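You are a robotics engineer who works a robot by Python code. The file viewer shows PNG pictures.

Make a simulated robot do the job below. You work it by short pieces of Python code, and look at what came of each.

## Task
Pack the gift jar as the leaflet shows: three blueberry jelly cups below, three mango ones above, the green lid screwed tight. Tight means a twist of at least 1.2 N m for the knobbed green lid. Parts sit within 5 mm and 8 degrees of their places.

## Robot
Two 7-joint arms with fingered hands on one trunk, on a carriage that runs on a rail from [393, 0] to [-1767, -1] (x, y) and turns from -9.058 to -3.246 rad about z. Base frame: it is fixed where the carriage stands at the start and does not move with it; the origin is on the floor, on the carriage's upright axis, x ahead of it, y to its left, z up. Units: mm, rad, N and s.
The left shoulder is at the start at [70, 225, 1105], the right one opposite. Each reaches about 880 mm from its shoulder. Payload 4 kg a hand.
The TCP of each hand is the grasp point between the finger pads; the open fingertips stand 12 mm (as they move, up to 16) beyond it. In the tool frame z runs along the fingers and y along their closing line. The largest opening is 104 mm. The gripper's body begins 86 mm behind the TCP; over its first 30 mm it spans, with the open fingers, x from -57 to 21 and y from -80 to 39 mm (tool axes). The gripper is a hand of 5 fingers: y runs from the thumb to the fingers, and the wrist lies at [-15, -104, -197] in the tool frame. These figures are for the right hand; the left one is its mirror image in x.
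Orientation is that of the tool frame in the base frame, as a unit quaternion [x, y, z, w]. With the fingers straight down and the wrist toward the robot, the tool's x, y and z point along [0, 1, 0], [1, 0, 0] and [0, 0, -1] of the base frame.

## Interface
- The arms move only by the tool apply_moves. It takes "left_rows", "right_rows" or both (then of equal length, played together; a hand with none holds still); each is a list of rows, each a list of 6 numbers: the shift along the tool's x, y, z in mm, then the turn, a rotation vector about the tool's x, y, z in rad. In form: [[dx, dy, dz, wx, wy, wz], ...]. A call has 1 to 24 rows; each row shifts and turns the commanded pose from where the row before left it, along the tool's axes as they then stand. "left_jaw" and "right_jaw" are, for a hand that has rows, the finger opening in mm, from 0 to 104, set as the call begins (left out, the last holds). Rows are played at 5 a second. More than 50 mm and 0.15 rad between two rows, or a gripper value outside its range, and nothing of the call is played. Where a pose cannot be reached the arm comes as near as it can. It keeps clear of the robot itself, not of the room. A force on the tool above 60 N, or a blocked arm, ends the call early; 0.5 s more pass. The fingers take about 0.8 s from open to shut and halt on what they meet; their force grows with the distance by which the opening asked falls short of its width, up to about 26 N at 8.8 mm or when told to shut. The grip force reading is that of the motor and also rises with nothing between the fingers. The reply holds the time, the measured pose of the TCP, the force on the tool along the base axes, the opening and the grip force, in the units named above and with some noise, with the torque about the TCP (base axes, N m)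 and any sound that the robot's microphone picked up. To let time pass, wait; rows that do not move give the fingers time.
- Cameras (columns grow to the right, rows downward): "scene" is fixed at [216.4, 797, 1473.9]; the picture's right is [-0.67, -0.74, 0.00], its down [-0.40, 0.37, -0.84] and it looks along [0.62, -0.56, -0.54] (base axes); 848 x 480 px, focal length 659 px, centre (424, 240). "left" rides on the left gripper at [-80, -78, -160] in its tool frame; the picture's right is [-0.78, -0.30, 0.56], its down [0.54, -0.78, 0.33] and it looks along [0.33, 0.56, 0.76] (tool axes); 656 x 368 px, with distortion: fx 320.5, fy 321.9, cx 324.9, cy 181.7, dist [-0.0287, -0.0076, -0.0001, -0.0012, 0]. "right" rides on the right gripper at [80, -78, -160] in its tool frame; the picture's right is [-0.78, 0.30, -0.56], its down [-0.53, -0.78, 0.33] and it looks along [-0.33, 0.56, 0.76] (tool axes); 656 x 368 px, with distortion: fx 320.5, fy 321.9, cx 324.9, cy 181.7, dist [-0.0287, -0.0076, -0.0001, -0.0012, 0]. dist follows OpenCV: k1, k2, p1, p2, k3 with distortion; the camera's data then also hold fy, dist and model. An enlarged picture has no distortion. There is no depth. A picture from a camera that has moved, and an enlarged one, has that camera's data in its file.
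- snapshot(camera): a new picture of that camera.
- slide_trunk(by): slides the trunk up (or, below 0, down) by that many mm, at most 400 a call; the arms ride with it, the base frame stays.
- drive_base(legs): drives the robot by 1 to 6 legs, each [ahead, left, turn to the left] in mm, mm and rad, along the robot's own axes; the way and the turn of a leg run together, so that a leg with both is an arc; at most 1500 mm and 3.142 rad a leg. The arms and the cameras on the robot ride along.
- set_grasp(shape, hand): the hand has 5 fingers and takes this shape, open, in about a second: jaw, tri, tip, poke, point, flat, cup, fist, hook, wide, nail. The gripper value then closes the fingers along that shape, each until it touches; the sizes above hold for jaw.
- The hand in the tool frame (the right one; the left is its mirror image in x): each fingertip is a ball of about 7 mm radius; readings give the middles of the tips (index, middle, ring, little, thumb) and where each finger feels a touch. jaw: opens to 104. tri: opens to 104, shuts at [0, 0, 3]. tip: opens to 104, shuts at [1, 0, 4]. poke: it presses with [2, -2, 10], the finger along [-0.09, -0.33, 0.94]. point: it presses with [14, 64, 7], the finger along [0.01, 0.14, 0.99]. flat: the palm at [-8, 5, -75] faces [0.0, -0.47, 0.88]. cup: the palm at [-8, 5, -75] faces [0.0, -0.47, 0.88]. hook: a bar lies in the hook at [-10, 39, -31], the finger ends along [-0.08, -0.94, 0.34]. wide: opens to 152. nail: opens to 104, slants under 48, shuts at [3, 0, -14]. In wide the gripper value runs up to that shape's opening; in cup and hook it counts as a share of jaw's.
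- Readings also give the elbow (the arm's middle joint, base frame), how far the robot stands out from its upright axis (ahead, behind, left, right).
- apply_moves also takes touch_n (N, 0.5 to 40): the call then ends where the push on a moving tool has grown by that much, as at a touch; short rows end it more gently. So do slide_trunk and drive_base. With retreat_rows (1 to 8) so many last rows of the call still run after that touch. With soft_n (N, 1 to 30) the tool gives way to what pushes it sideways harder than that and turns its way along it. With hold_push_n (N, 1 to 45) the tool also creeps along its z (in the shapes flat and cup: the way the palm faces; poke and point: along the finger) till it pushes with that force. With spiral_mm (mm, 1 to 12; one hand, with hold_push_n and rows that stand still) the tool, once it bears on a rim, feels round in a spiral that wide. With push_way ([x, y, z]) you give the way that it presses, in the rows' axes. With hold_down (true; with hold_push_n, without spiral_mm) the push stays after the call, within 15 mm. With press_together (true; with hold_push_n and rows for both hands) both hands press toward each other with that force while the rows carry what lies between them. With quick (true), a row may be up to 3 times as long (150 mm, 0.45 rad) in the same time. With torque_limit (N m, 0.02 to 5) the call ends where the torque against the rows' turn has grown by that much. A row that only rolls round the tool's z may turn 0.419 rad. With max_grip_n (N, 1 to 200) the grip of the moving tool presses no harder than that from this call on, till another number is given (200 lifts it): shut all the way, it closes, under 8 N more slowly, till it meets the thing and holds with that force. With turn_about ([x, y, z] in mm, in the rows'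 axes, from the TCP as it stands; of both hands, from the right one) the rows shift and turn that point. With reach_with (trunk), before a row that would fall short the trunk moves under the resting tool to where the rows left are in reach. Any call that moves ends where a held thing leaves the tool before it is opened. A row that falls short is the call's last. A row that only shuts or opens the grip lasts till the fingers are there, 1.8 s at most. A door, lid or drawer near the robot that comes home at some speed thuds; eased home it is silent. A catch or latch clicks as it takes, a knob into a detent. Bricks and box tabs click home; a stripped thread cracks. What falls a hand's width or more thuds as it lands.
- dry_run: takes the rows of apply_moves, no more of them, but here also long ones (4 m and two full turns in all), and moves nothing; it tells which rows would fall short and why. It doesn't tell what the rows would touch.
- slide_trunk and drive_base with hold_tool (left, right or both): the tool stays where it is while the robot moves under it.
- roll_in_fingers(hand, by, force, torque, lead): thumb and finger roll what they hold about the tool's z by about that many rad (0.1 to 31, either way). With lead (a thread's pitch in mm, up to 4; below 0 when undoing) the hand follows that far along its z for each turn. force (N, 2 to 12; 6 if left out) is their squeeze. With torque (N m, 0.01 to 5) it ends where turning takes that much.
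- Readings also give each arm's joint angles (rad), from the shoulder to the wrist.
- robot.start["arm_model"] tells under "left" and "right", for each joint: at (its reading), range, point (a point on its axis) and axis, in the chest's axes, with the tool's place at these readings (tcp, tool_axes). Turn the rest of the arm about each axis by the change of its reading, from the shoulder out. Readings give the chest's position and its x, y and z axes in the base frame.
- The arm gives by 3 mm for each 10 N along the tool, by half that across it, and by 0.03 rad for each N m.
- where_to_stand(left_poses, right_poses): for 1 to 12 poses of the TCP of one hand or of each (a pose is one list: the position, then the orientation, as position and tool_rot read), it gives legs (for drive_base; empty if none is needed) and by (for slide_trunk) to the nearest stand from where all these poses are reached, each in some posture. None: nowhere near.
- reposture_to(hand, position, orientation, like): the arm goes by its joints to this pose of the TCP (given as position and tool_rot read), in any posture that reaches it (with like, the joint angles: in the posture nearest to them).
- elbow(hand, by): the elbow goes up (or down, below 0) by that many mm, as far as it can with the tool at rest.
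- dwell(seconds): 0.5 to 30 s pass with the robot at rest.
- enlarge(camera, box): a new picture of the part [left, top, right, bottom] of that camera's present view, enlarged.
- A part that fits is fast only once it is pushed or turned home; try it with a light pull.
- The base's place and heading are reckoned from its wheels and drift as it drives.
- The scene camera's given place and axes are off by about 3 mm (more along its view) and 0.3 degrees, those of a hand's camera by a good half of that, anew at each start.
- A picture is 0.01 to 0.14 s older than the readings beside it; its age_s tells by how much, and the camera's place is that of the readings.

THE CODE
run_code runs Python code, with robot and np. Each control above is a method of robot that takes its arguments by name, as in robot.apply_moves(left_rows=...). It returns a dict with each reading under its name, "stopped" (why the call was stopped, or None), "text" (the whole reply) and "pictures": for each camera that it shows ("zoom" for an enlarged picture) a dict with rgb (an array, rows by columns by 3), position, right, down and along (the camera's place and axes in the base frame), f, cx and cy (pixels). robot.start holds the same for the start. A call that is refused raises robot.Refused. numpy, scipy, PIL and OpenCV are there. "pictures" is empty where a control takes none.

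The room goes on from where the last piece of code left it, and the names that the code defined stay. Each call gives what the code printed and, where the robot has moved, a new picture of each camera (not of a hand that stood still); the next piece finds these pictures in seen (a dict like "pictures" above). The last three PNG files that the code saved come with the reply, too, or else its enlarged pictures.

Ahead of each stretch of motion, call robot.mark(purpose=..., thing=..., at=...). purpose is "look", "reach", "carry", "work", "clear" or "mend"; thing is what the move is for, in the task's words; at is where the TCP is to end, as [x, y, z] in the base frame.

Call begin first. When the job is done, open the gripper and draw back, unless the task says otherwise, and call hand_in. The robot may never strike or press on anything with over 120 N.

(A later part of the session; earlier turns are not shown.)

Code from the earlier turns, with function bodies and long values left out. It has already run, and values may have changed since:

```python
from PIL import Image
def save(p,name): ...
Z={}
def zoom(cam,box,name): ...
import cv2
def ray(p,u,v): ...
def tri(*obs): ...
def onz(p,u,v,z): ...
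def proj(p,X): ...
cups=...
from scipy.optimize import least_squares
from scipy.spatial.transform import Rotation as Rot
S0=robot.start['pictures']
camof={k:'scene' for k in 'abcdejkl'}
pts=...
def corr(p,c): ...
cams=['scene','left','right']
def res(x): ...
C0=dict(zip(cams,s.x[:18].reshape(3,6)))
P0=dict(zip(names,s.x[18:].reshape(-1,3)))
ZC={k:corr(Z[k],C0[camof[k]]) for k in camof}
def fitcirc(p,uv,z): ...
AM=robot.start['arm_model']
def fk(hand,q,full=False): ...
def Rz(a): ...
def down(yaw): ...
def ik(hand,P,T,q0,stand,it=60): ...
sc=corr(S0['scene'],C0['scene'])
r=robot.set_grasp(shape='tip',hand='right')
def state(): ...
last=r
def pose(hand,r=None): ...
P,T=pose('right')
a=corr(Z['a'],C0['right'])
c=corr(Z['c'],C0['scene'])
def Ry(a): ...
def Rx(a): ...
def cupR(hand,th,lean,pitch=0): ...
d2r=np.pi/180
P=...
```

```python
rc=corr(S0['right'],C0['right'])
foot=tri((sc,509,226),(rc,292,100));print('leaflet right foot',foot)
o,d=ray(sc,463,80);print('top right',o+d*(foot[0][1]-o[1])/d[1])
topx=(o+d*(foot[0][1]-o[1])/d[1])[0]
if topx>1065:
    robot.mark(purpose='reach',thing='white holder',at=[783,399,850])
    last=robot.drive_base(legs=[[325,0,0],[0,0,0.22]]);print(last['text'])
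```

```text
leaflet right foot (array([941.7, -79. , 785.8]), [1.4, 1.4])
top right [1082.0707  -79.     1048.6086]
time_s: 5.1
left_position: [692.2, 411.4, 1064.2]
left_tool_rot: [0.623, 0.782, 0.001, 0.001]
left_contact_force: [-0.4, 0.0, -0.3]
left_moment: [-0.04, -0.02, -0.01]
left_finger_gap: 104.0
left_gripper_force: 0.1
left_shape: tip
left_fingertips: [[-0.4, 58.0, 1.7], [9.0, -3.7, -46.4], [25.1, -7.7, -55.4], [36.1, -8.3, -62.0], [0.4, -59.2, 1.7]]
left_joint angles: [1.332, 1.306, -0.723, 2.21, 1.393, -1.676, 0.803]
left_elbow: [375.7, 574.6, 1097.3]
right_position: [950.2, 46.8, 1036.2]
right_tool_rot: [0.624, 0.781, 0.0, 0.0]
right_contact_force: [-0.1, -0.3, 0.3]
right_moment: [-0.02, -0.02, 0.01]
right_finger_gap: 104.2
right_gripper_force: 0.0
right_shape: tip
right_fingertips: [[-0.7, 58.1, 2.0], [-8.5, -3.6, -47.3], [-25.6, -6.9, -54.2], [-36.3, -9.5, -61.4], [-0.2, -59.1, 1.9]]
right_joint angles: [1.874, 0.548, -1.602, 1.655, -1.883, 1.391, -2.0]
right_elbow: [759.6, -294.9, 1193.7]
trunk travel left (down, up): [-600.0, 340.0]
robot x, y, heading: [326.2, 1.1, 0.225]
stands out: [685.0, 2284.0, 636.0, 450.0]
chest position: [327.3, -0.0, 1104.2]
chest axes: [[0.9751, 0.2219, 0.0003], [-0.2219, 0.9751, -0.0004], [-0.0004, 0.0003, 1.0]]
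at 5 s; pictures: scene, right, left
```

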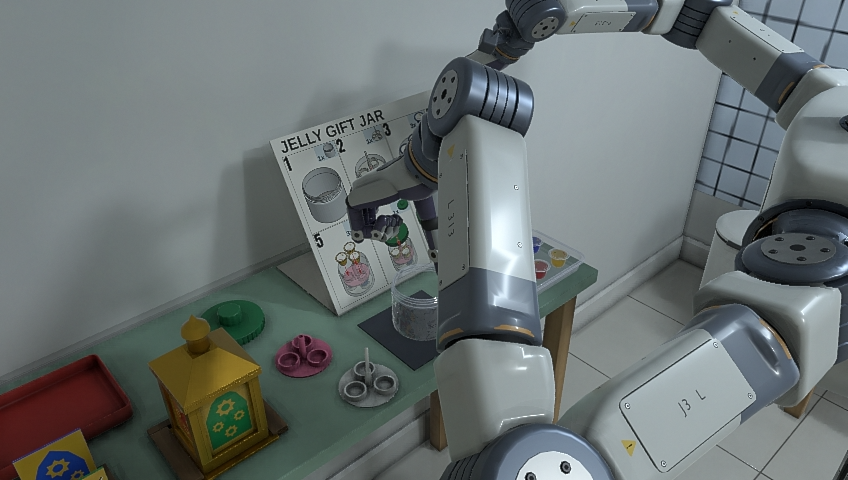

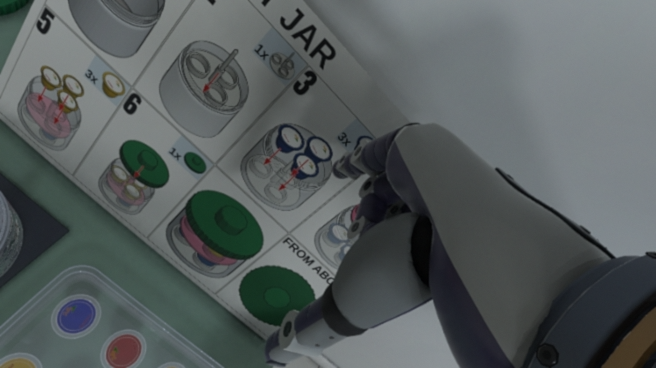

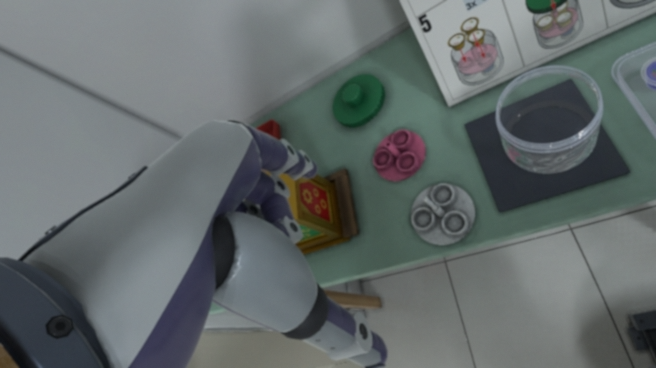

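```python
POSE={}
def zoom(cam,box,name):
    z=robot.enlarge(camera=cam,box=[int(round(b)) for b in box])['pictures']['zoom']; save(z,name+'.png'); Z[name]=z; camof[name]=cam
    if cam!='scene': POSE[name]=pose(cam)
    return z
zoom('left',[455,55,640,215],'L1jar')
zoom('left',[385,175,505,250],'L1w')
zoom('left',[320,65,440,190],'L1p')
```

```text
at 5 s; pictures: L1jar.png, L1w.png, L1p.png
```

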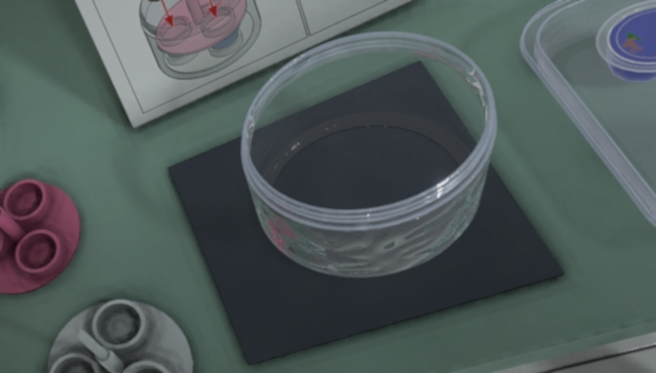

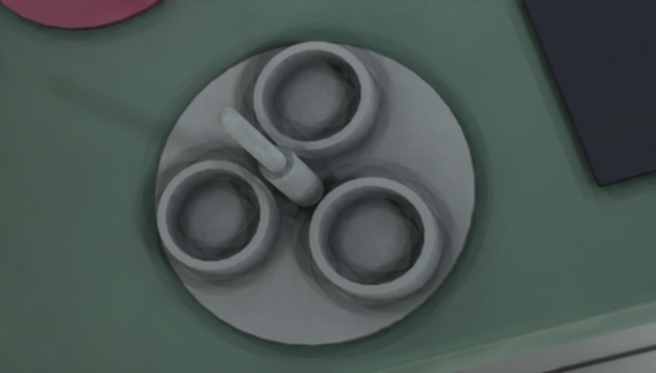

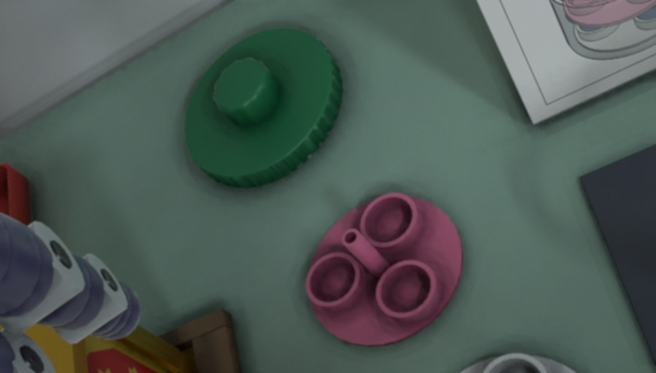

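```python
zoom('right',[140,180,290,285],'R1a')
zoom('right',[0,55,130,160],'R1b')
zoom('right',[0,190,230,368],'R1c')
```

```text
at 5 s; pictures: R1a.png, R1b.png, R1c.png
```

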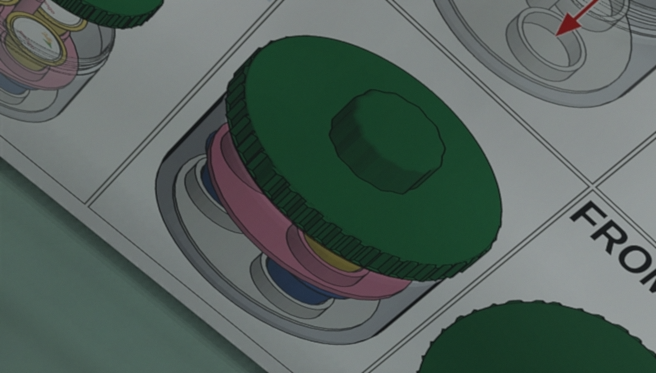

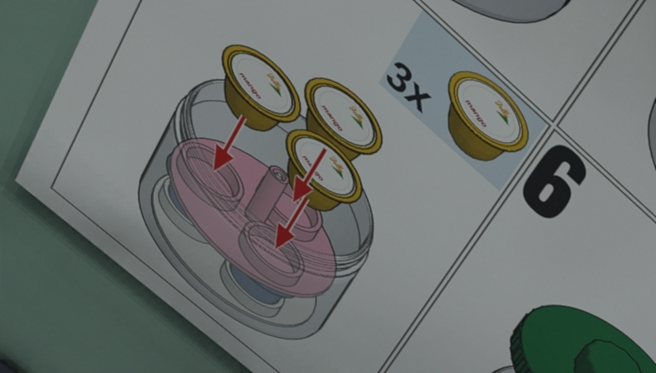

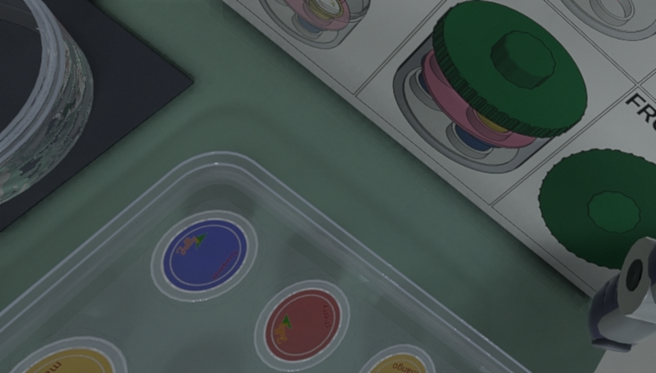

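```python
def up(name,k=2,box=None,marks=None,out=None):
    im=Image.fromarray(Z[name]['rgb'])
    im=im.resize((im.width*k,im.height*k),Image.BICUBIC)
    a=np.array(im).astype(float);a=np.clip((a/255)**0.75*280,0,255).astype(np.uint8)
    if marks is not None:
        for u,v in marks: cv2.circle(a,(int(round((u+.5)*k-.5)),int(round((v+.5)*k-.5))),1,(255,0,0),-1)
    Image.fromarray(a).save(out or name+'.png')
zoom('left',[488,60,612,180],'L1jar2');up('L1jar2')
zoom('left',[595,30,656,110],'L1c')
zoom('right',[0,280,150,368],'R1d')
```

```text
at 5 s; pictures: L1jar2.png, L1c.png, R1d.png
```

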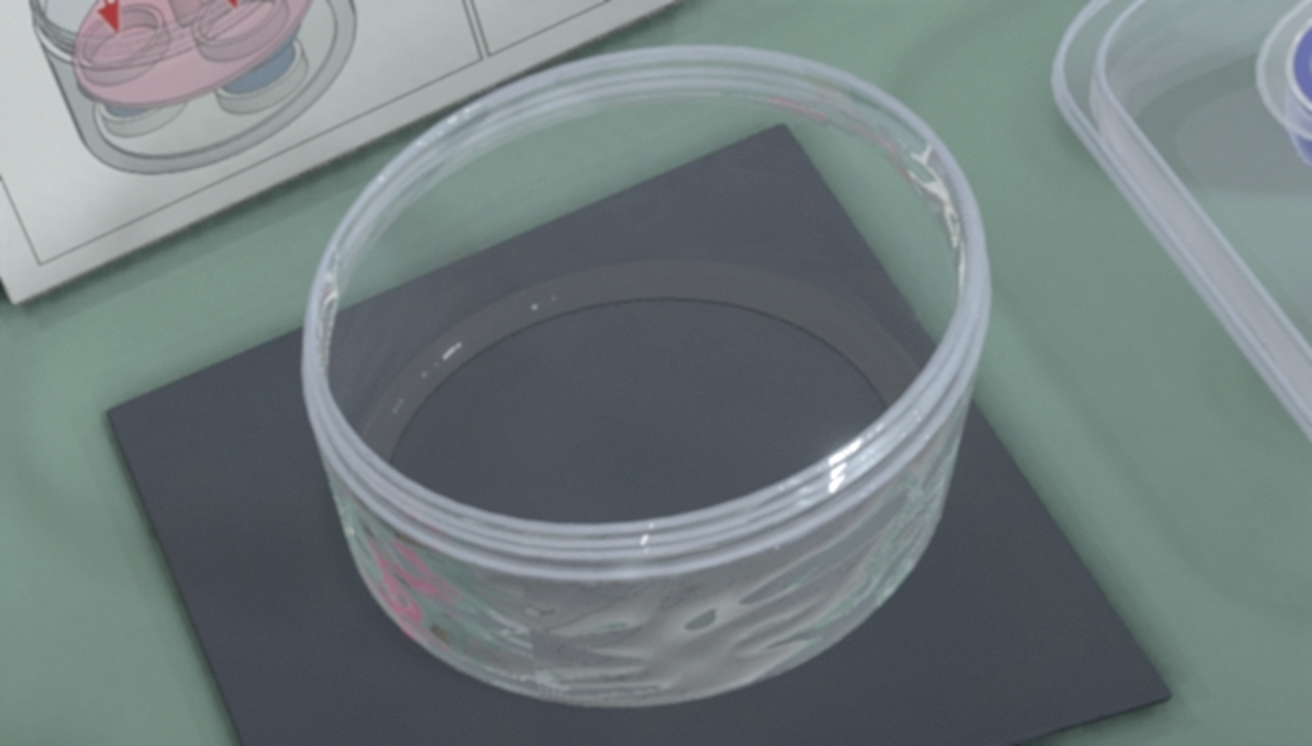

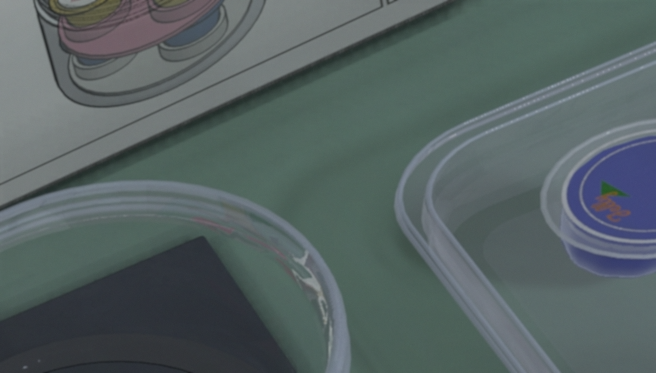

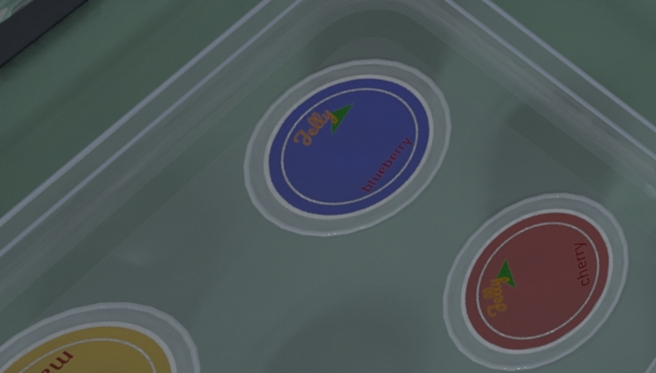

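```python
Z['c0']=dict(ZC['c']);Z['c0'].update({a:S0['scene'][a] for a in('position','right','down','along')});camof['c0']='scene'
for k in('L1jar2','L1c','R1d'): pass
PRE=set('defghijkl')|{'c0'}
OBS={n:[(('c0' if o[0]=='c' else o[0]),o[1],o[2]) for o in v] for n,v in pts.items()}
OBS['mnr']+=[('L1jar2',585,347.5)];OBS['mfl']+=[('L1jar2',53.5,206)];OBS['mfr']+=[('L1jar2',392,62),('R1c',193,82)];OBS['mnl']+=[('L1w',601,185)]
OBS['wt']+=[('L1w',227,114)];OBS['wr0']+=[('L1w',211,215)];OBS['wr1']+=[('L1w',368,235)];OBS['wr2']+=[('L1w',311,95)]
OBS['pt']+=[('L1p',351,238)];OBS['pr0']+=[('L1p',332,278)];OBS['pr1']+=[('L1p',403,287)];OBS['pr2']+=[('L1p',387,218)]
OBS['kn']+=[('L1p',242,84)];OBS['lf']+=[('L1p',533,123)]
OBS['b1']+=[('R1d',348,146)];OBS['r1']+=[('R1d',536,280)]
h=lambda L:[(u/2,v/2) for u,v in L]
# circles: name -> list of (image, which radius index, points)
CIR={'rim':[('L1jar2',0,h([(600,523),(700,512),(800,477),(900,402),(500,513),(400,473),(345,417)])),
            ('L1jar2',1,h([(700,45),(600,54),(500,89),(400,156),(800,58),(900,107),(960,180)])),
            ('j',0,[(416,224),(360,218),(310,197),(470,219),(520,197)]),
            ('j',1,[(416,44),(360,50),(310,71),(470,50),(520,71)])]}
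CIR0={'rim':[835,245,865,46,48]}
GROUPS=[['mnr','mnl','mfl','mfr'],list(cups),['wr0','wr1','wr2','pr0','pr1','pr2']]
def camcorr(p,c,pre=None,st=None):
    A=np.array([p['right'],p['down'],p['along']]).T;pos=np.array(p['position'],float)
    pos=pos+A@c[:3];A=A@Rot.from_rotvec(c[3:]).as_matrix()
    if pre is not None:
        R=Rz(pre[2]);ctr=np.array([326.,0,0]);pos=R@(pos-ctr)+ctr+np.array([pre[0],pre[1],0]);A=R@A
    if st is not None:
        pos=pos+st[:3];A=Rot.from_rotvec(st[3:]).as_matrix()@A
    q=dict(p);q.update(position=pos,right=A[:,0],down=A[:,1],along=A[:,2]);return q
CAL={'scene':np.zeros(6),'left':np.zeros(6),'right':np.zeros(6)};PREOFF=np.zeros(3);PT=dict(P0)
TOOLOBS=[]  # (image, hand pose, tool point, u, v, sigma mm)
def cc(name):
    return camcorr(Z[name],CAL[camof[name]],PREOFF if (name in PRE or camof[name]=='scene') else None)
def stkey(im): return (camof[im],)+tuple(np.round(np.array(Z[im]['position'])/3))
def BA(verbose=True):
    global PREOFF
    names=list(OBS);cn=list(CIR)
    ims=sorted({o[0] for v in OBS.values() for o in v}|{o[0] for v in CIR.values() for o in v}|{o[0] for o in TOOLOBS})
    sts=sorted({stkey(i) for i in ims if camof[i]!='scene'})
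    for n in names:
        if n not in PT: PT[n]=tri(*[(cc(o[0]),o[1],o[2]) for o in OBS[n]])[0]
    x0=np.concatenate([CAL[c] for c in cams]+[PREOFF,np.zeros(6*len(sts))]+[PT[n] for n in names]+[np.array(CIR0[n],float) for n in cn])
    def unpack(x):
        C=dict(zip(cams,x[:18].reshape(3,6)));pre=x[18:21];i=21+6*len(sts);ST=dict(zip(sts,x[21:i].reshape(-1,6)))
        X=dict(zip(names,x[i:i+3*len(names)].reshape(-1,3)));i+=3*len(names);K={}
        for n in cn: K[n]=x[i:i+len(CIR0[n])];i+=len(CIR0[n])
        return C,pre,ST,X,K
    def f(x,lab=None):
        C,pre,ST,X,K=unpack(x);r=[]
        cs={i:camcorr(Z[i],C[camof[i]],pre if (i in PRE or camof[i]=='scene') else None,ST.get(stkey(i))) for i in ims}
        for n in names:
            for im,u,v in OBS[n]:
                p=cs[im];dep=(X[n]-p['position'])@p['along'];e=(proj(p,X[n])[0]-[u,v])*dep/p['f']
                r+=list(e/(0.15+1.0*dep/p['f']))
                if lab is not None and np.abs(e).max()>0.7: lab.append((n,im,e.round(1)))
        for n in cn:
            k=K[n]
            for im,j,uv in CIR[n]:
                e=np.array([np.linalg.norm(onz(cs[im],u,v,k[2])[:2]-k[:2])-k[3+j] for u,v in uv]);r+=list(e/0.6)
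                if lab is not None: lab.append((n,im,j,e.round(1)))
        for im,(P,T),t,u,v,sg in TOOLOBS:
            p=camcorr(Z[im],C[camof[im]]);W=P+T@np.array(t);dep=(W-p['position'])@p['along'];e=(proj(p,W)[0]-[u,v])*dep/p['f'];r+=list(e/sg)
            if lab is not None: lab.append(('tool',im,e.round(1)))
        r+=list(C['scene'][:3]/[3,3,6])+list(C['scene'][3:]/0.005)+list(pre/[3,3,0.005])
        for c in cams[1:]: r+=list(C[c][:3]/[1.8,1.8,3])+list(C[c][3:]/0.003)
        for s_ in ST.values(): r+=list(s_[:3]/0.3)+list(s_[3:]/0.0008)
        for g in GROUPS:
            zz=np.array([X[n][2] for n in g]);r+=list((zz-zz.mean())/0.3)
        return np.array(r)
    s=least_squares(f,x0,x_scale='jac',loss='soft_l1',f_scale=2,max_nfev=15)
    C,pre,ST,X,K=unpack(s.x);CAL.update(C);PREOFF=pre;PT.update(X);CIR0.update(K)
    lab=[];f(s.x,lab)
    if verbose:
        print('cost',s.cost,CAL,'pre',pre)
        for l in lab: print(l)
        print({n:list(map(float,PT[n].round(1))) for n in names});print(K)
BA()
```

```text
cost 26.15905182267639 {'scene': array([-0.5328, -0.1585,  1.7627,  0.0041, -0.0057, -0.0002]), 'left': array([ 0.1612,  0.2649,  1.8288, -0.0007, -0.0011,  0.0018]), 'right': array([ 0.478 ,  0.184 , -1.8723, -0.0006, -0.0011,  0.0003])} pre [ 0.0565  0.1363 -0.0012]
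('wt', 'g', array([ 0. , -1.1]))
('kn', 'g', array([ 0.1, -0.9]))
('kn', 'L1p', array([-0.8, -0.3]))
('wr1', 'g', array([0.4, 0.8]))
('pr0', 'g', array([-0.8, -0.6]))
('pr1', 'L1p', array([0.8, 0.7]))
('lf', 'd', array([-0.2, -0.8]))
('lf', 'h', array([-0.2,  1.3]))
('lf', 'g', array([0.3, 0.8]))
('m1', 'f', array([-1. ,  0.4]))
('rim', 'L1jar2', 0, array([-0.1,  0.4,  0.5, -0.2, -0.2,  0. , -0.3]))
('rim', 'L1jar2', 1, array([ 0. ,  0.5,  0.3,  0.1, -0.1, -0.3, -0.1]))
('rim', 'j', 0, array([ 0.2,  0.1, -0.7,  0.7, -0.5]))
('rim', 'j', 1, array([ 0.2,  0.3, -0.4,  0.2, -0.6]))
{'mnr': [762.5, 190.1, 784.6], 'mnl': [762.1, 328.4, 784.7], 'mfl': [900.5, 329.4, 784.6], 'mfr': [900.8, 190.3, 784.8], 'wt': [783.5, 397.3, 856.2], 'pt': [896.3, 434.6, 825.2], 'kn': [1035.1, 479.3, 815.8], 'wr0': [781.4, 422.5, 794.7], 'wr1': [763.2, 384.0, 794.8], 'wr2': [805.8, 387.4, 794.6], 'pr0': [896.5, 459.2, 794.6], 'pr1': [874.5, 423.1, 794.8], 'pr2': [917.3, 421.9, 794.7], 'lf': [939.9, 339.2, 787.5], 'b1': [847.5, 122.7, 813.0], 'r1': [847.4, 69.0, 813.1], 'm2': [847.0, 15.1, 813.1], 'b3': [846.7, -38.4, 813.1], 'm1': [787.2, 123.2, 813.2], 'b2': [787.7, 69.0, 813.1], 'r2': [787.7, 15.0, 813.1], 'm3': [787.0, -38.5, 813.1]}
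{'rim': array([835.6194, 244.739 , 866.6834,  46.6729,  46.2246])}
at 5 s; pictures: none, as the robot has not moved
```

```python
from scipy.spatial.transform import Slerp
def dense(wps,blend):
    # polyline with rounded corners; returns list of (P,Rot)
    W=[(np.array(p,float),Rot.from_matrix(t)) for p,t in wps]
    def mix(a,b,s): return (a[0]+(b[0]-a[0])*s, a[1]*Rot.from_rotvec((a[1].inv()*b[1]).as_rotvec()*s))
    out=[W[0]];cur=W[0]
    for i in range(1,len(W)):
        if i<len(W)-1 and blend>0:
            l0=np.linalg.norm(W[i][0]-W[i-1][0]);l1=np.linalg.norm(W[i+1][0]-W[i][0])
            a=mix(W[i],W[i-1],min(.5,blend/max(l0,1e-6)));b=mix(W[i],W[i+1],min(.5,blend/max(l1,1e-6)))
            out+=[mix(cur,a,s) for s in np.linspace(0,1,25)[1:]]
            out+=[mix(mix(a,W[i],s),mix(W[i],b,s),s) for s in np.linspace(0,1,15)[1:]];cur=b
        else:
            out+=[mix(cur,W[i],s) for s in np.linspace(0,1,25)[1:]];cur=W[i]
    return out
def plan(hand,wps,step=40,astep=0.12,n=None,blend=30,ease=True,start=None):
    D=dense([start or pose(hand)]+list(wps),blend)
    c=np.r_[0,np.cumsum([max(np.linalg.norm(b[0]-a[0])/step,(a[1].inv()*b[1]).magnitude()/astep,1e-9) for a,b in zip(D,D[1:])])]
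    if n is None: n=max(1,int(np.ceil(c[-1]+(1.2 if ease and c[-1]>1.5 else 0))))
    v=np.ones(n)
    if ease and n>=4: v[0]=.6;v[-1]=.4;v[-2]=.8
    ss=np.cumsum(v)/v.sum()*c[-1]
    PP=np.array([d[0] for d in D]);sl=Slerp(c,Rot.concatenate([d[1] for d in D]))
    rows=[];P,R=D[0]
    for s_ in ss:
        s_=min(s_,c[-1]);P2=np.array([np.interp(s_,c,PP[:,k]) for k in range(3)]);R2=sl(s_)
        rows.append([float(a) for a in np.r_[R.inv().apply(P2-P),(R.inv()*R2).as_rotvec()]]);P,R=P2,R2
    return rows
def show(r,hands=('left','right')):
    print('t',r['time_s'],'stopped',r['stopped'])
    for h_ in hands:
        print(h_,'pos',r[h_+'_position'],'F',r[h_+'_contact_force'],'M',r[h_+'_moment'],'gap',r[h_+'_finger_gap'],'grip',r[h_+'_gripper_force'],'q',r[h_+'_joint angles'],'tips',r[h_+'_fingertips'][0],r[h_+'_fingertips'][4])
    for l in r['text'].split('\n'):
        if l.split(':')[0] not in KNOWN: print('  >',l)
KNOWN={l.split(':')[0] for l in robot.start['text'].split('\n')}
def go(left=None,right=None,dry=False,step=40,astep=0.12,blend=30,n=None,hold=0,**kw):
    global last
    W={k:v for k,v in(('left',left),('right',right)) if v is not None}
    if n is None: n=max(len(plan(k,v,step,astep,blend=blend)) for k,v in W.items())
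    A={k+'_rows':plan(k,v,step,astep,n=n,blend=blend)+[[0]*6]*hold for k,v in W.items()}
    if dry: print(n,robot.dry_run(**A)['text']);return
    last=robot.apply_moves(**A,**kw);show(last,W)
    for k,v in W.items():
        P,T=pose(k);print(k,'miss',(P-v[-1][0]).round(1),Rot.from_matrix(T@v[-1][1].T).as_rotvec().round(3))
    return last
JC=np.array(CIR0['rim'][:2]);ZR=CIR0['rim'][2]
WC=(PT['wr0']+PT['wr1']+PT['wr2'])/3;PC=(PT['pr0']+PT['pr1']+PT['pr2'])/3
def ringang(ns,c): 
    a=[np.arctan2(*(PT[n]-c)[[1,0]]) for n in ns];return np.angle(np.mean(np.exp(3j*np.array(a))))/3/d2r,[round(np.linalg.norm((PT[n]-c)[:2]),1) for n in ns]
print(WC,ringang(['wr0','wr1','wr2'],WC),PC,ringang(['pr0','pr1','pr2'],PC))
go(left=[([783.5,397.6,890],down(0.55))],right=[([830,-90,930],cupR('right',-90*d2r,.4))],dry=True)
def ringP(th,z): return np.array([JC[0]+24.5*np.cos(th*d2r),JC[1]+24.5*np.sin(th*d2r),z])
for th in(30,150): go(left=[(ringP(th,900),cupR('left',th*d2r,.4)),(ringP(th,842),cupR('left',th*d2r,.4))],dry=True)
go(right=[(ringP(-90,900),cupR('right',-90*d2r,.4)),(ringP(-90,842),cupR('right',-90*d2r,.4))],dry=True)
```

```text
[783.4559 397.964  794.7087] (np.float64(-25.29320851180577), [np.float64(24.6), np.float64(24.6), np.float64(24.7)]) [896.0882 434.7219 794.7012] (np.float64(-31.271591823203128), [np.float64(24.4), np.float64(24.6), np.float64(24.8)])
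7 every row is in reach
left fingertips at the last pose, as now bent (base frame): [[833.0, 428.0, 888.0], [776.0, 403.0, 937.0], [765.0, 415.0, 945.0], [758.0, 424.0, 952.0], [733.0, 366.0, 888.0]]
right fingertips at the last pose, as now bent (base frame): [[888.0, -91.0, 928.0], [827.0, -80.0, 976.0], [824.0, -92.0, 990.0], [822.0, -99.0, 1001.0], [770.0, -91.0, 928.0]]
14 every row is in reach
left fingertips at the last pose, as now bent (base frame): [[887.0, 207.0, 840.0], [846.0, 255.0, 889.0], [855.0, 264.0, 902.0], [861.0, 268.0, 913.0], [828.0, 309.0, 840.0]]
11 every row is in reach
left fingertips at the last pose, as now bent (base frame): [[843.0, 307.0, 840.0], [821.0, 248.0, 889.0], [810.0, 251.0, 902.0], [803.0, 254.0, 913.0], [784.0, 205.0, 840.0]]
9 every row is in reach
right fingertips at the last pose, as now bent (base frame): [[894.0, 220.0, 840.0], [832.0, 230.0, 888.0], [829.0, 219.0, 902.0], [827.0, 211.0, 913.0], [776.0, 219.0, 840.0]]
at 5 s; pictures: scene
```

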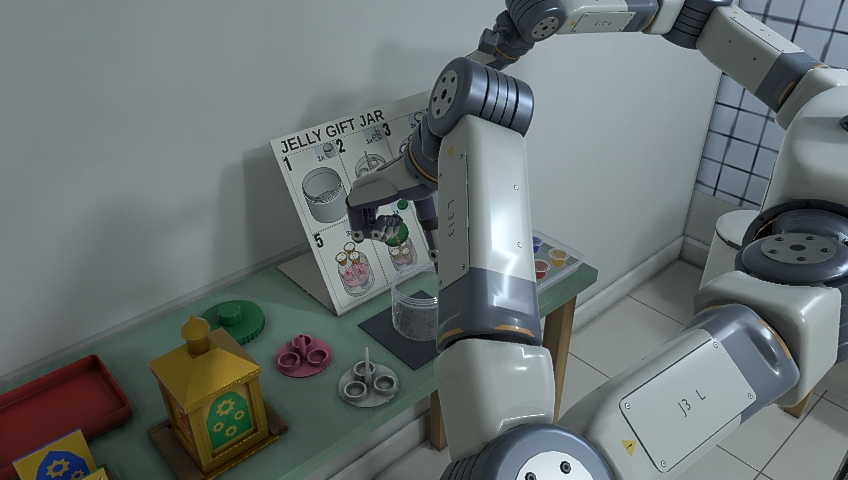

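```python
robot.mark(purpose='reach',thing='white holder',at=[783.5,397.8,850])
r=go(left=[([783.5,397.8,920],down(-0.2)),([783.5,397.8,878],down(-0.2))],right=[([830,-90,930],cupR('right',-90*d2r,.4))],left_jaw=26,right_jaw=44)
def zat(cam,X,half,name,k=1):
    p=camcorr(robot.snapshot(camera=cam)['pictures'][cam],CAL[cam],PREOFF if cam=='scene' else None);u,v=proj(p,X)[0]
    W,H=(848,480) if cam=='scene' else (656,368);hv=half*H/W
    u=np.clip(u,half,W-half);v=np.clip(v,hv,H-hv)
    z=zoom(cam,[u-half,v-hv,u+half,v+hv],name)
    if k>1: up(name,k)
    return z
zat('left',[783.5,398,835],130,'L2w',2)
P,T=pose('right');zat('right',P+T@[0,0,-20],120,'R2h',2)
zat('scene',[783.5,398,860],80,'S2w')
```

```text
t 7.0 stopped None
left pos [784.5, 398.6, 876.3] F [-1.1, 0.0, 0.3] M [-0.02, 0.01, 0.01] gap 23.0 grip 0.1 q [0.962, 1.196, -0.939, 1.986, 1.211, -1.087, 0.323] tips [0.4, 10.4, 2.5] [-1.1, -13.2, 0.8]
right pos [830.5, -89.6, 930.0] F [0.5, 0.1, 0.2] M [-0.05, 0.01, 0.0] gap 44.3 grip 0.0 q [1.895, 0.682, -1.878, 2.218, -2.037, 1.782, -1.574] tips [0.4, 29.2, 4.2] [0.6, -29.9, 3.1]
  > left joints allow a turn about the tool's z of: [3.142, -2.618]
  > right joints allow a turn about the tool's z of: [4.887, -1.047]
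left miss [ 1.   0.8 -1.7] [-0.004 -0.001  0.   ]
right miss [0.5 0.4 0. ] [ 0.001 -0.005  0.004]
at 7 s; pictures: scene, right, left, L2w.png, R2h.png, S2w.png
```

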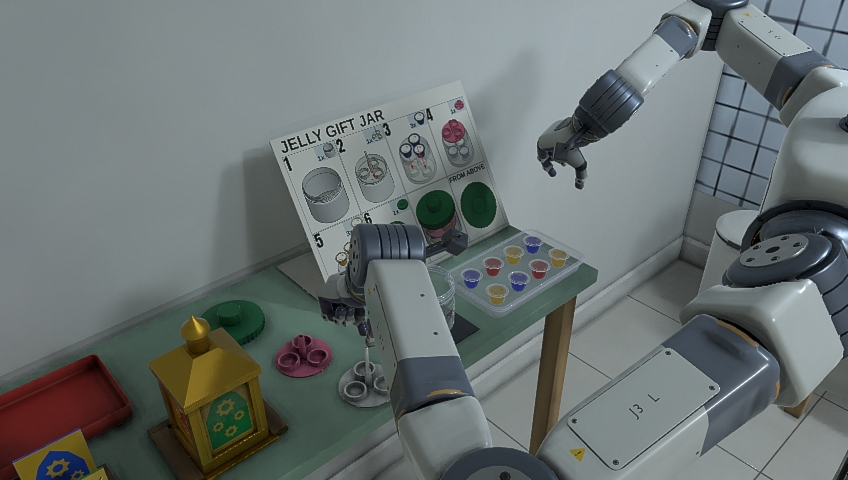

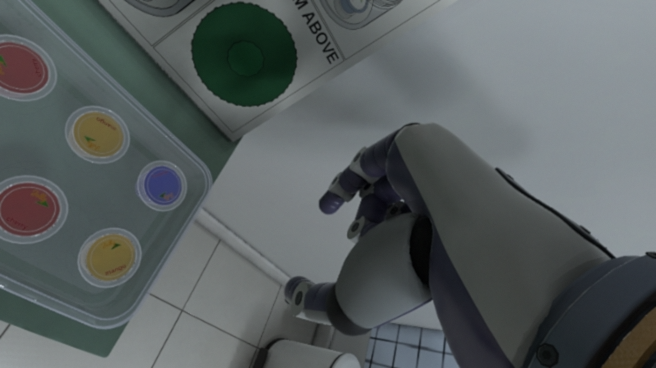

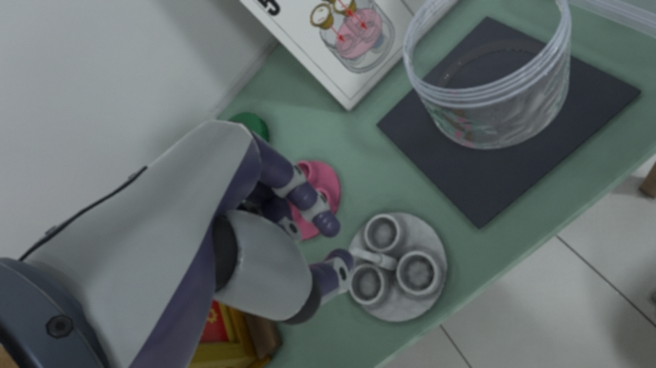

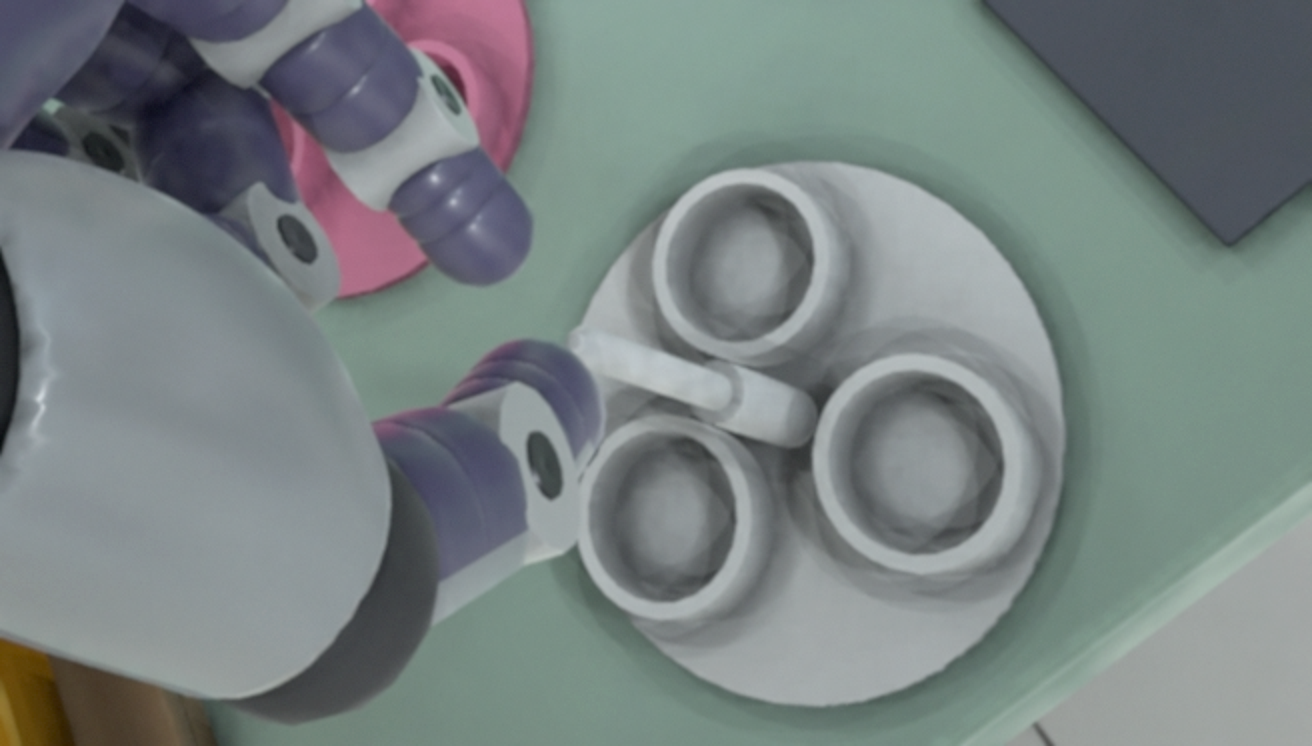

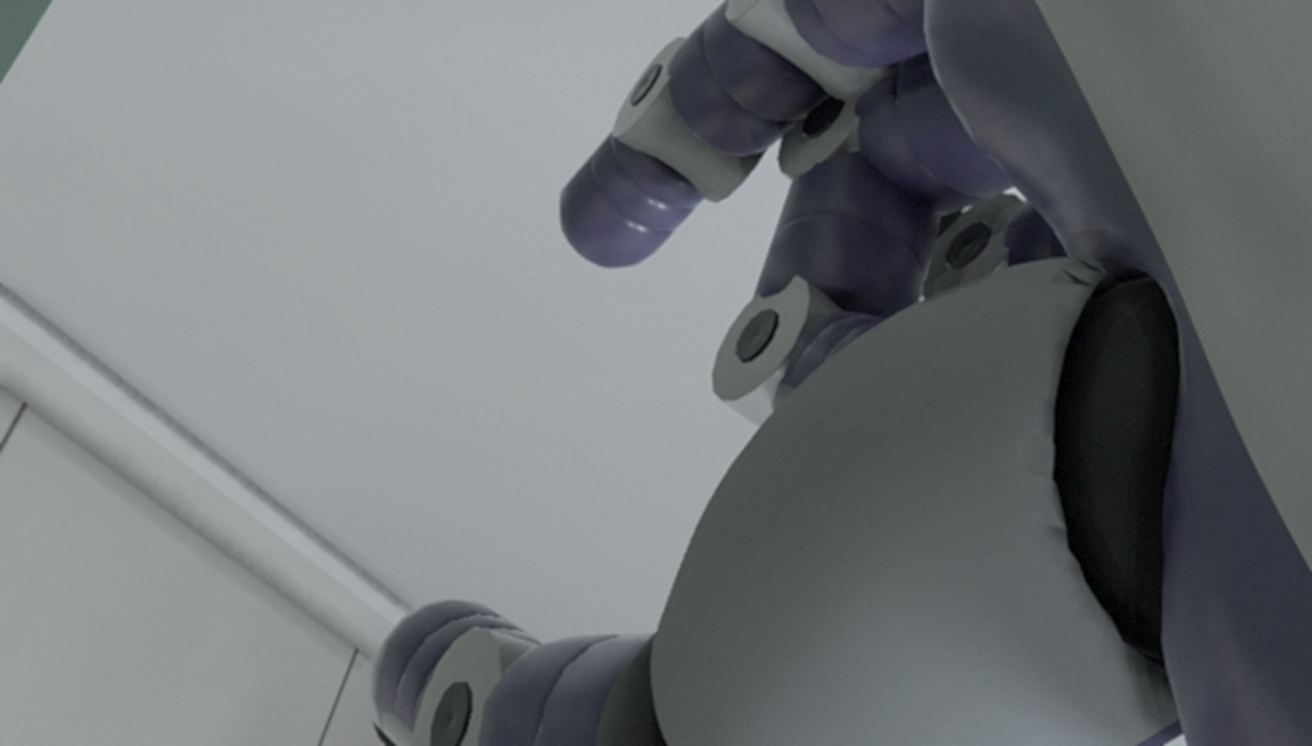

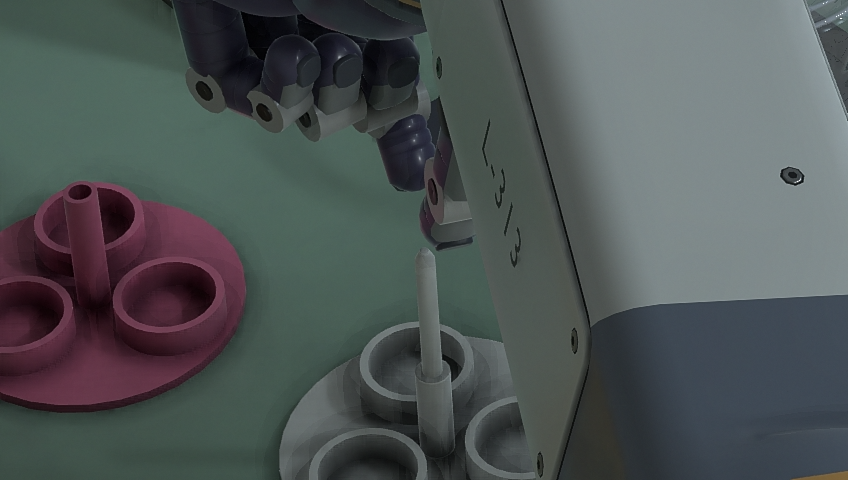

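```python
r=robot.snapshot(camera='left');print(r['text'])
P,T=pose('right');zat('scene',P+T@[0,0,-25],45,'S2h')
zoom('right',[0,90,240,300],'R2c');up('R2c')
zoom('left',[370,0,650,157],'L2j');up('L2j')
```

```text
taken
at 7 s; pictures: S2h.png, R2c.png, L2j.png
```

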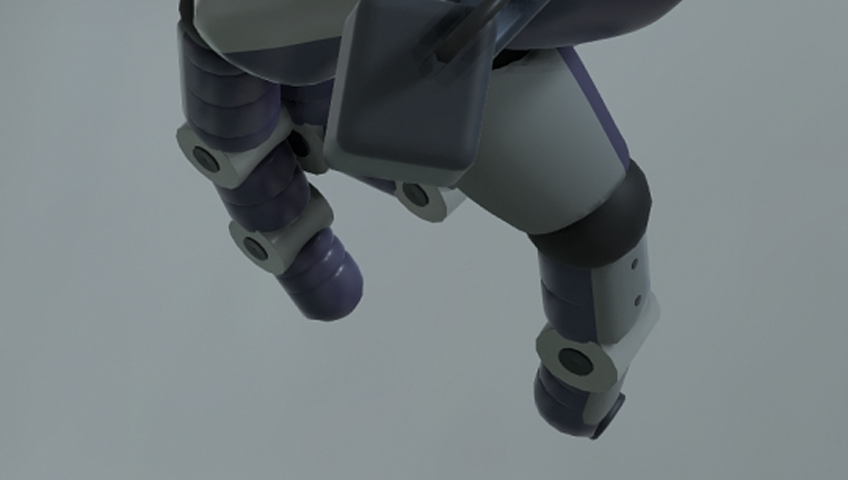

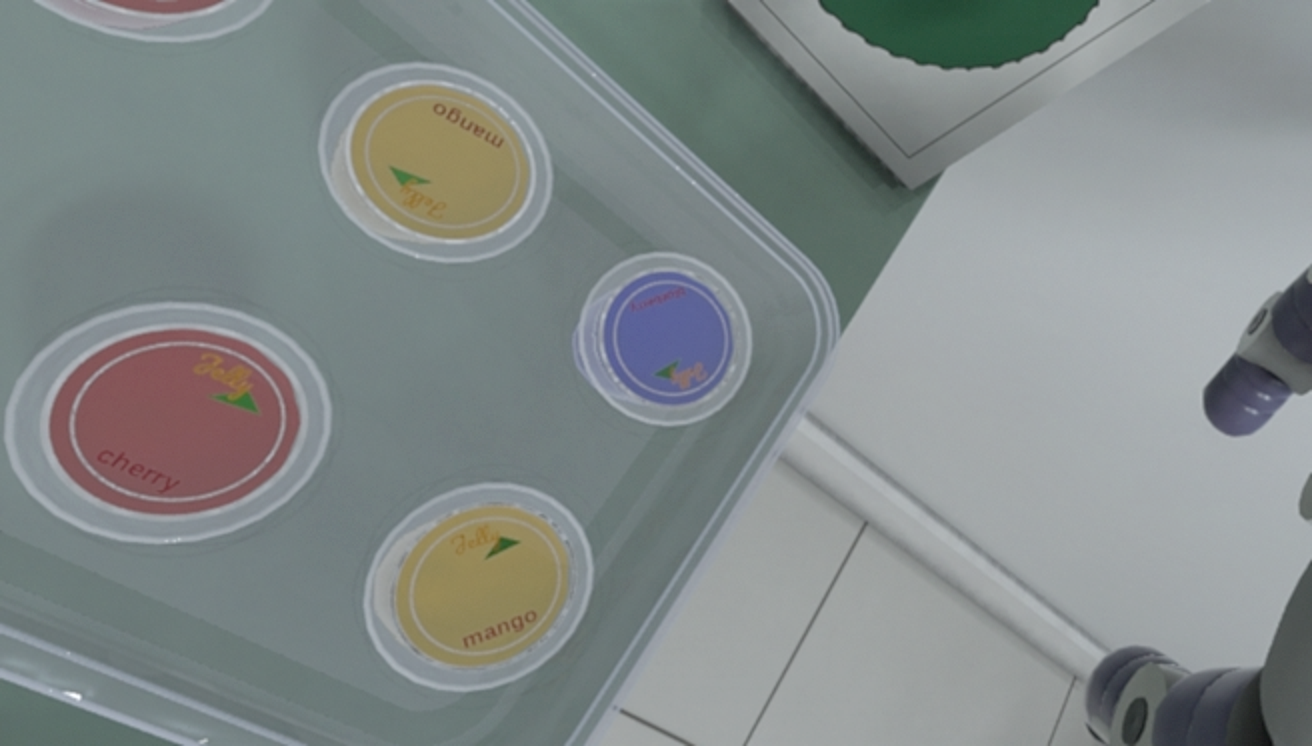

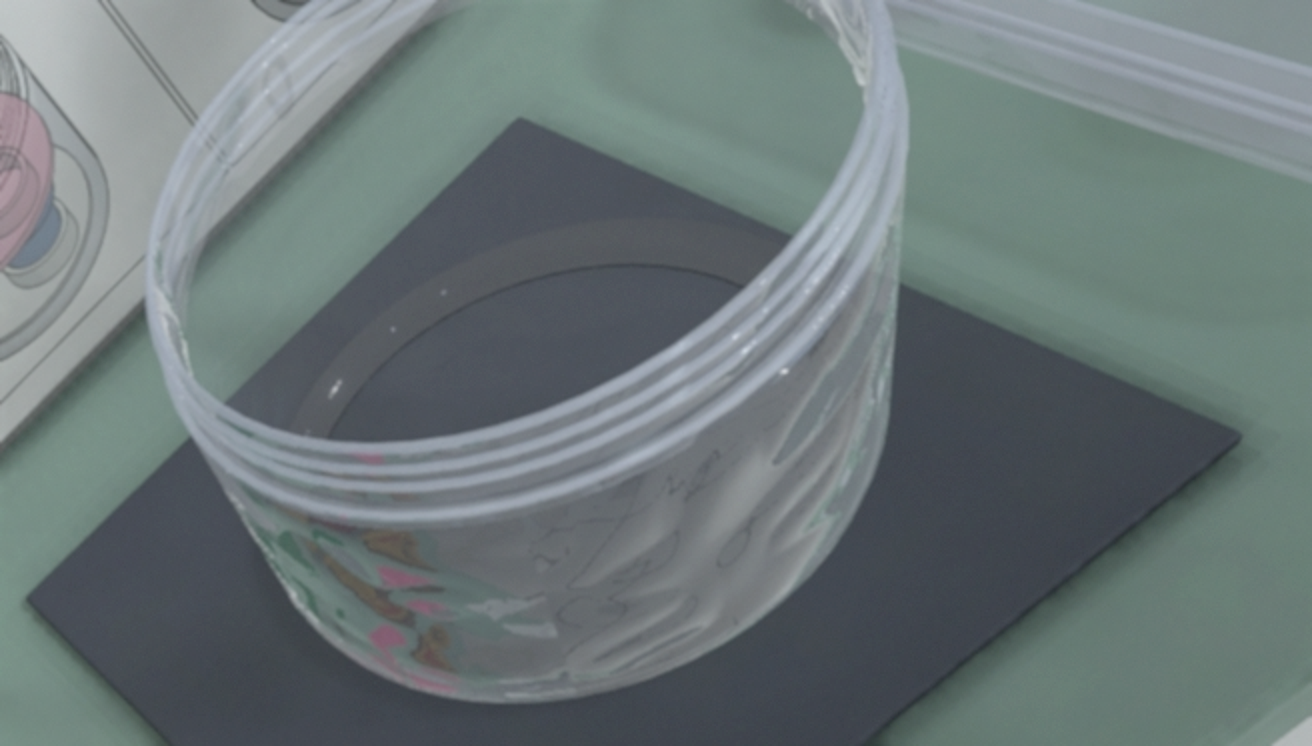

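```python
OBS['wt']+=[('L2w',289,169.5),('S2w',426,251)];OBS['wr0']+=[('L2w',332,258.5)];OBS['wr1']+=[('L2w',460,230.5)];OBS['wr2']+=[('L2w',370.5,131)]
OBS['mnl']+=[('L2w',614.5,122)];OBS['mnr']+=[('L2j',620,218)];OBS['mfl']+=[('L2j',13,299)];OBS['mfr']+=[('L2j',259.5,58.5)]
OBS['m2']+=[('R2c',220,81)];OBS['b3']+=[('R2c',334,169)];OBS['m3']+=[('R2c',241.5,292.5)];OBS['r2']+=[('R2c',88.5,210.5)]
CIR['rim']+=[('L2j',0,h([(380,441),(500,424),(600,386),(700,324),(800,230),(850,145),(280,431)])),('L2j',1,h([(200,118),(165,190),(250,54)]))]
Pr,Tr=pose('right');Pl,Tl=pose('left')
for im,hd in(('R2h','right'),('S2h','right'),('L2w','left'),('S2w','left')):
    P,T=pose(hd);print(im,proj(cc(im),[P+T@np.array(last[hd+'_fingertips'][i]) for i in(0,4)]).round(1).tolist())
TOOLOBS+=[('R2h',(Pr,Tr),last['right_fingertips'][0],307,106,0.8),('S2h',(Pr,Tr),last['right_fingertips'][0],327,285,0.8),('L2w',(Pl,Tl),last['left_fingertips'][0],238,113,0.8)]
BA()
for n,ua,uc in [('idx DIP',(322,42),(255,247)),('mid PIP',(410,59),(300,146)),('mid DIP',(378,167.5),(415,195)),('thumb IP',(225,356),(575,361))]:
    X,e=tri((cc('R2h'),*ua),(cc('S2h'),*uc));print(n,(Tr.T@(X-Pr)).round(1),e)
X,e=tri((camcorr(seen['right'],CAL['right']),360,154),(cc('S2h'),205,158));print('idx PIP',(Tr.T@(X-Pr)).round(1),e)
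def ontoolx(p,u,v,x,P,T):
    o,d=ray(p,u,v);o=T.T@(o-P);d=T.T@d;return (o+d*(x-o[0])/d[0]).round(1)
for n,uv,x in[('thumb nail',(622,400),0),('thumb IP back',(660,312),-7),('thumb IP back',(617,380),8),('thumb MCP back',(651,205),0),('thumb MCP front',(530,240),0),('idx PIP back',(177,135),9),('idx DIP back',(229,228),7),('idx MCP',(183,20),9)]:
    print(n,ontoolx(cc('S2h'),*uv,x,Pr,Tr))
```

```text
R2h [[300.4, 101.6], [218.2, 332.2]]
S2h [[318.2, 299.1], [567.7, 403.6]]
L2w [[233.4, 119.1], [265.5, 202.2]]
S2w [[397.3, 177.0], [442.6, 222.2]]
cost 35.29982470757861 {'scene': array([-1.1364,  0.2609, -1.3449,  0.0028, -0.0071,  0.0004]), 'left': array([ 0.0187,  1.1026,  2.3028, -0.002 , -0.0026,  0.0025]), 'right': array([-0.8787, -0.5555, -0.9023, -0.0008, -0.0016, -0.0001])} pre [-0.5723 -0.509  -0.0005]
('wt', 'g', array([ 0.1, -1.1]))
('kn', 'g', array([ 0.1, -1. ]))
('kn', 'L1p', array([-0.8, -0.3]))
('wr1', 'g', array([0.6, 0.8]))
('pr0', 'g', array([-0.7, -0.6]))
('pr1', 'L1p', array([0.8, 0.7]))
('lf', 'd', array([-0.2, -0.7]))
('lf', 'h', array([-0.2,  1.3]))
('lf', 'g', array([0.3, 0.8]))
('b3', 'f', array([-0.1,  0.7]))
('m1', 'f', array([-1. ,  0.4]))
('rim', 'L1jar2', 0, array([-0.1,  0.4,  0.7,  0.1, -0.2, -0.1, -0.4]))
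('rim', 'L1jar2', 1, array([ 0. ,  0.4,  0.1, -0.1, -0.1, -0.3, -0.1]))
('rim', 'j', 0, array([ 0.1,  0. , -0.8,  0.8, -0.3]))
('rim', 'j', 1, array([ 0.1,  0.3, -0.5,  0.1, -0.7]))
('rim', 'L2j', 0, array([-0.1,  0.2,  0.2, -0.1, -0.1, -0.5,  0.2]))
('rim', 'L2j', 1, array([ 0.2, -0.1,  0.5]))
('tool', 'R2h', array([-0.1, -0.3]))
('tool', 'S2h', array([0.3, 0.7]))
('tool', 'L2w', array([-0.7,  0.5]))
{'mnr': [762.6, 191.6, 782.0], 'mnl': [762.1, 330.4, 782.3], 'mfl': [901.2, 331.3, 782.1], 'mfr': [901.3, 191.9, 782.3], 'wt': [783.6, 399.3, 854.1], 'pt': [896.6, 436.9, 823.1], 'kn': [1036.1, 482.0, 813.7], 'wr0': [781.2, 424.6, 792.5], 'wr1': [763.0, 385.8, 792.5], 'wr2': [805.8, 389.4, 792.3], 'pr0': [896.9, 461.6, 792.4], 'pr1': [874.8, 425.4, 792.5], 'pr2': [917.8, 424.3, 792.5], 'lf': [940.6, 341.3, 785.1], 'b1': [847.8, 124.0, 810.6], 'r1': [847.7, 70.2, 810.7], 'm2': [847.4, 16.1, 810.7], 'b3': [847.2, -37.6, 810.7], 'm1': [787.4, 124.4, 810.8], 'b2': [787.9, 70.1, 810.7], 'r2': [787.7, 16.1, 810.7], 'm3': [787.4, -37.7, 810.7]}
{'rim': array([835.7503, 246.4843, 864.5991,  46.5808,  46.6191])}
idx DIP [ 10.9  33.8 -14.2] [0.1, 0.1]
mid PIP [  0.1  27.8 -34.5] [0.0, 0.0]
mid DIP [ -2.2   3.4 -30.7] [0.2, 0.2]
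thumb IP [  8.6 -38.9 -16.8] [0.5, 0.5]
idx PIP [ 15.3  37.3 -41.4] [0.9, 0.9]
thumb nail [  0.  -41.2  -0.2]
thumb IP back [ -7.  -47.2 -20.1]
thumb IP back [  8.  -48.3 -16.5]
thumb MCP back [  0.  -55.4 -57.5]
thumb MCP front [  0.  -25.5 -34.6]
idx PIP back [  9.   50.3 -34.9]
idx DIP back [  7.   44.1 -11.2]
idx MCP [  9.   41.8 -68.4]
at 7 s; pictures: none, as the robot has not moved
```

```python
JC=np.array(CIR0['rim'][:2]);ZR=CIR0['rim'][2]
def cupR2(th,cfg,lean=.42):
    return down(th*d2r+np.pi/2)@Ry(-lean) if cfg==1 else down(th*d2r-np.pi/2)@Ry(lean)
stand=(327,0.224,1104)
for th0 in(45,60,75,90):
    for th,cfg in((th0,2),(th0-120,1),(th0+120,2)):
        q=np.array(last['right_joint angles']);P0_,T0_=pose('right')
        for P_,R_ in dense([(P0_,T0_),(ringP(th,862),cupR2(th,cfg))],0)[::2]:
            q,e,mg=ik('right',P_,R_.as_matrix(),q,stand,30)
        p,t,pp,ax=fk('right',q,True);H=Rz(stand[1]);c=np.array([stand[0],0,stand[2]])
        print(th,cfg,round(e,3),round(mg,2),q.round(2),'elbow',(H@pp[3]+c).round(),'wrist',(H@pp[5]+c).round())
print(last['left_fingertips'])
```

```text
45 2 0.0 0.2 [ 1.52 -0.21 -1.72  1.3  -2.26  1.76 -0.49] elbow [ 745.  -44. 1084.] wrist [ 713.  271. 1036.]
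-75 1 0.0 0.21 [ 1.66 -0.19 -1.84  1.33 -2.11  1.63 -1.76] elbow [ 748.  -50. 1127.] wrist [ 724.  260. 1048.]
165 2 0.087 0.02 [ 1.23  0.17 -1.25  1.32 -1.57  1.07 -2.98] elbow [ 767. -172.  996.] wrist [ 875.  128. 1036.]
60 2 0.0 0.3 [ 1.52 -0.11 -1.72  1.45 -2.34  1.63 -0.65] elbow [ 760.  -75. 1083.] wrist [ 711.  238. 1036.]
-60 1 0.0 0.3 [ 1.67 -0.1  -1.85  1.46 -2.18  1.47 -1.91] elbow [ 760.  -76. 1133.] wrist [ 724.  231. 1048.]
180 2 0.344 0.02 [ 1.16  0.05 -1.05  1.13 -1.57  1.34 -2.98] elbow [ 753. -133.  977.] wrist [ 904.  143. 1038.]
75 2 0.0 0.39 [ 1.51 -0.01 -1.71  1.56 -2.39  1.47 -0.84] elbow [ 771. -107. 1081.] wrist [ 717.  206. 1036.]
-45 1 0.0 0.38 [ 1.68 -0.02 -1.86  1.55 -2.24  1.29 -2.09] elbow [ 769. -104. 1136.] wrist [ 732.  203. 1048.]
195 2 0.585 0.02 [ 1.19 -0.09 -0.95  0.88 -1.57  1.55 -2.98] elbow [744. -89. 988.] wrist [ 931.  167. 1039.]
90 2 0.0 0.46 [ 1.5   0.09 -1.69  1.63 -2.41  1.29 -1.06] elbow [ 778. -138. 1077.] wrist [ 731.  177. 1036.]
-30 1 0.0 0.46 [ 1.68  0.06 -1.86  1.6  -2.25  1.1  -2.29] elbow [ 776. -130. 1136.] wrist [ 747.  177. 1048.]
210 2 0.843 0.02 [ 1.27 -0.23 -0.92  0.56 -1.57  1.71 -2.98] elbow [ 733.  -43. 1020.] wrist [ 949.  194. 1036.]
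[[0.4, 10.4, 2.5], [9.5, -4.1, -47.9], [24.7, -6.7, -56.8], [36.0, -8.3, -63.1], [-1.1, -13.2, 0.8]]
at 7 s; pictures: none, as the robot has not moved
```

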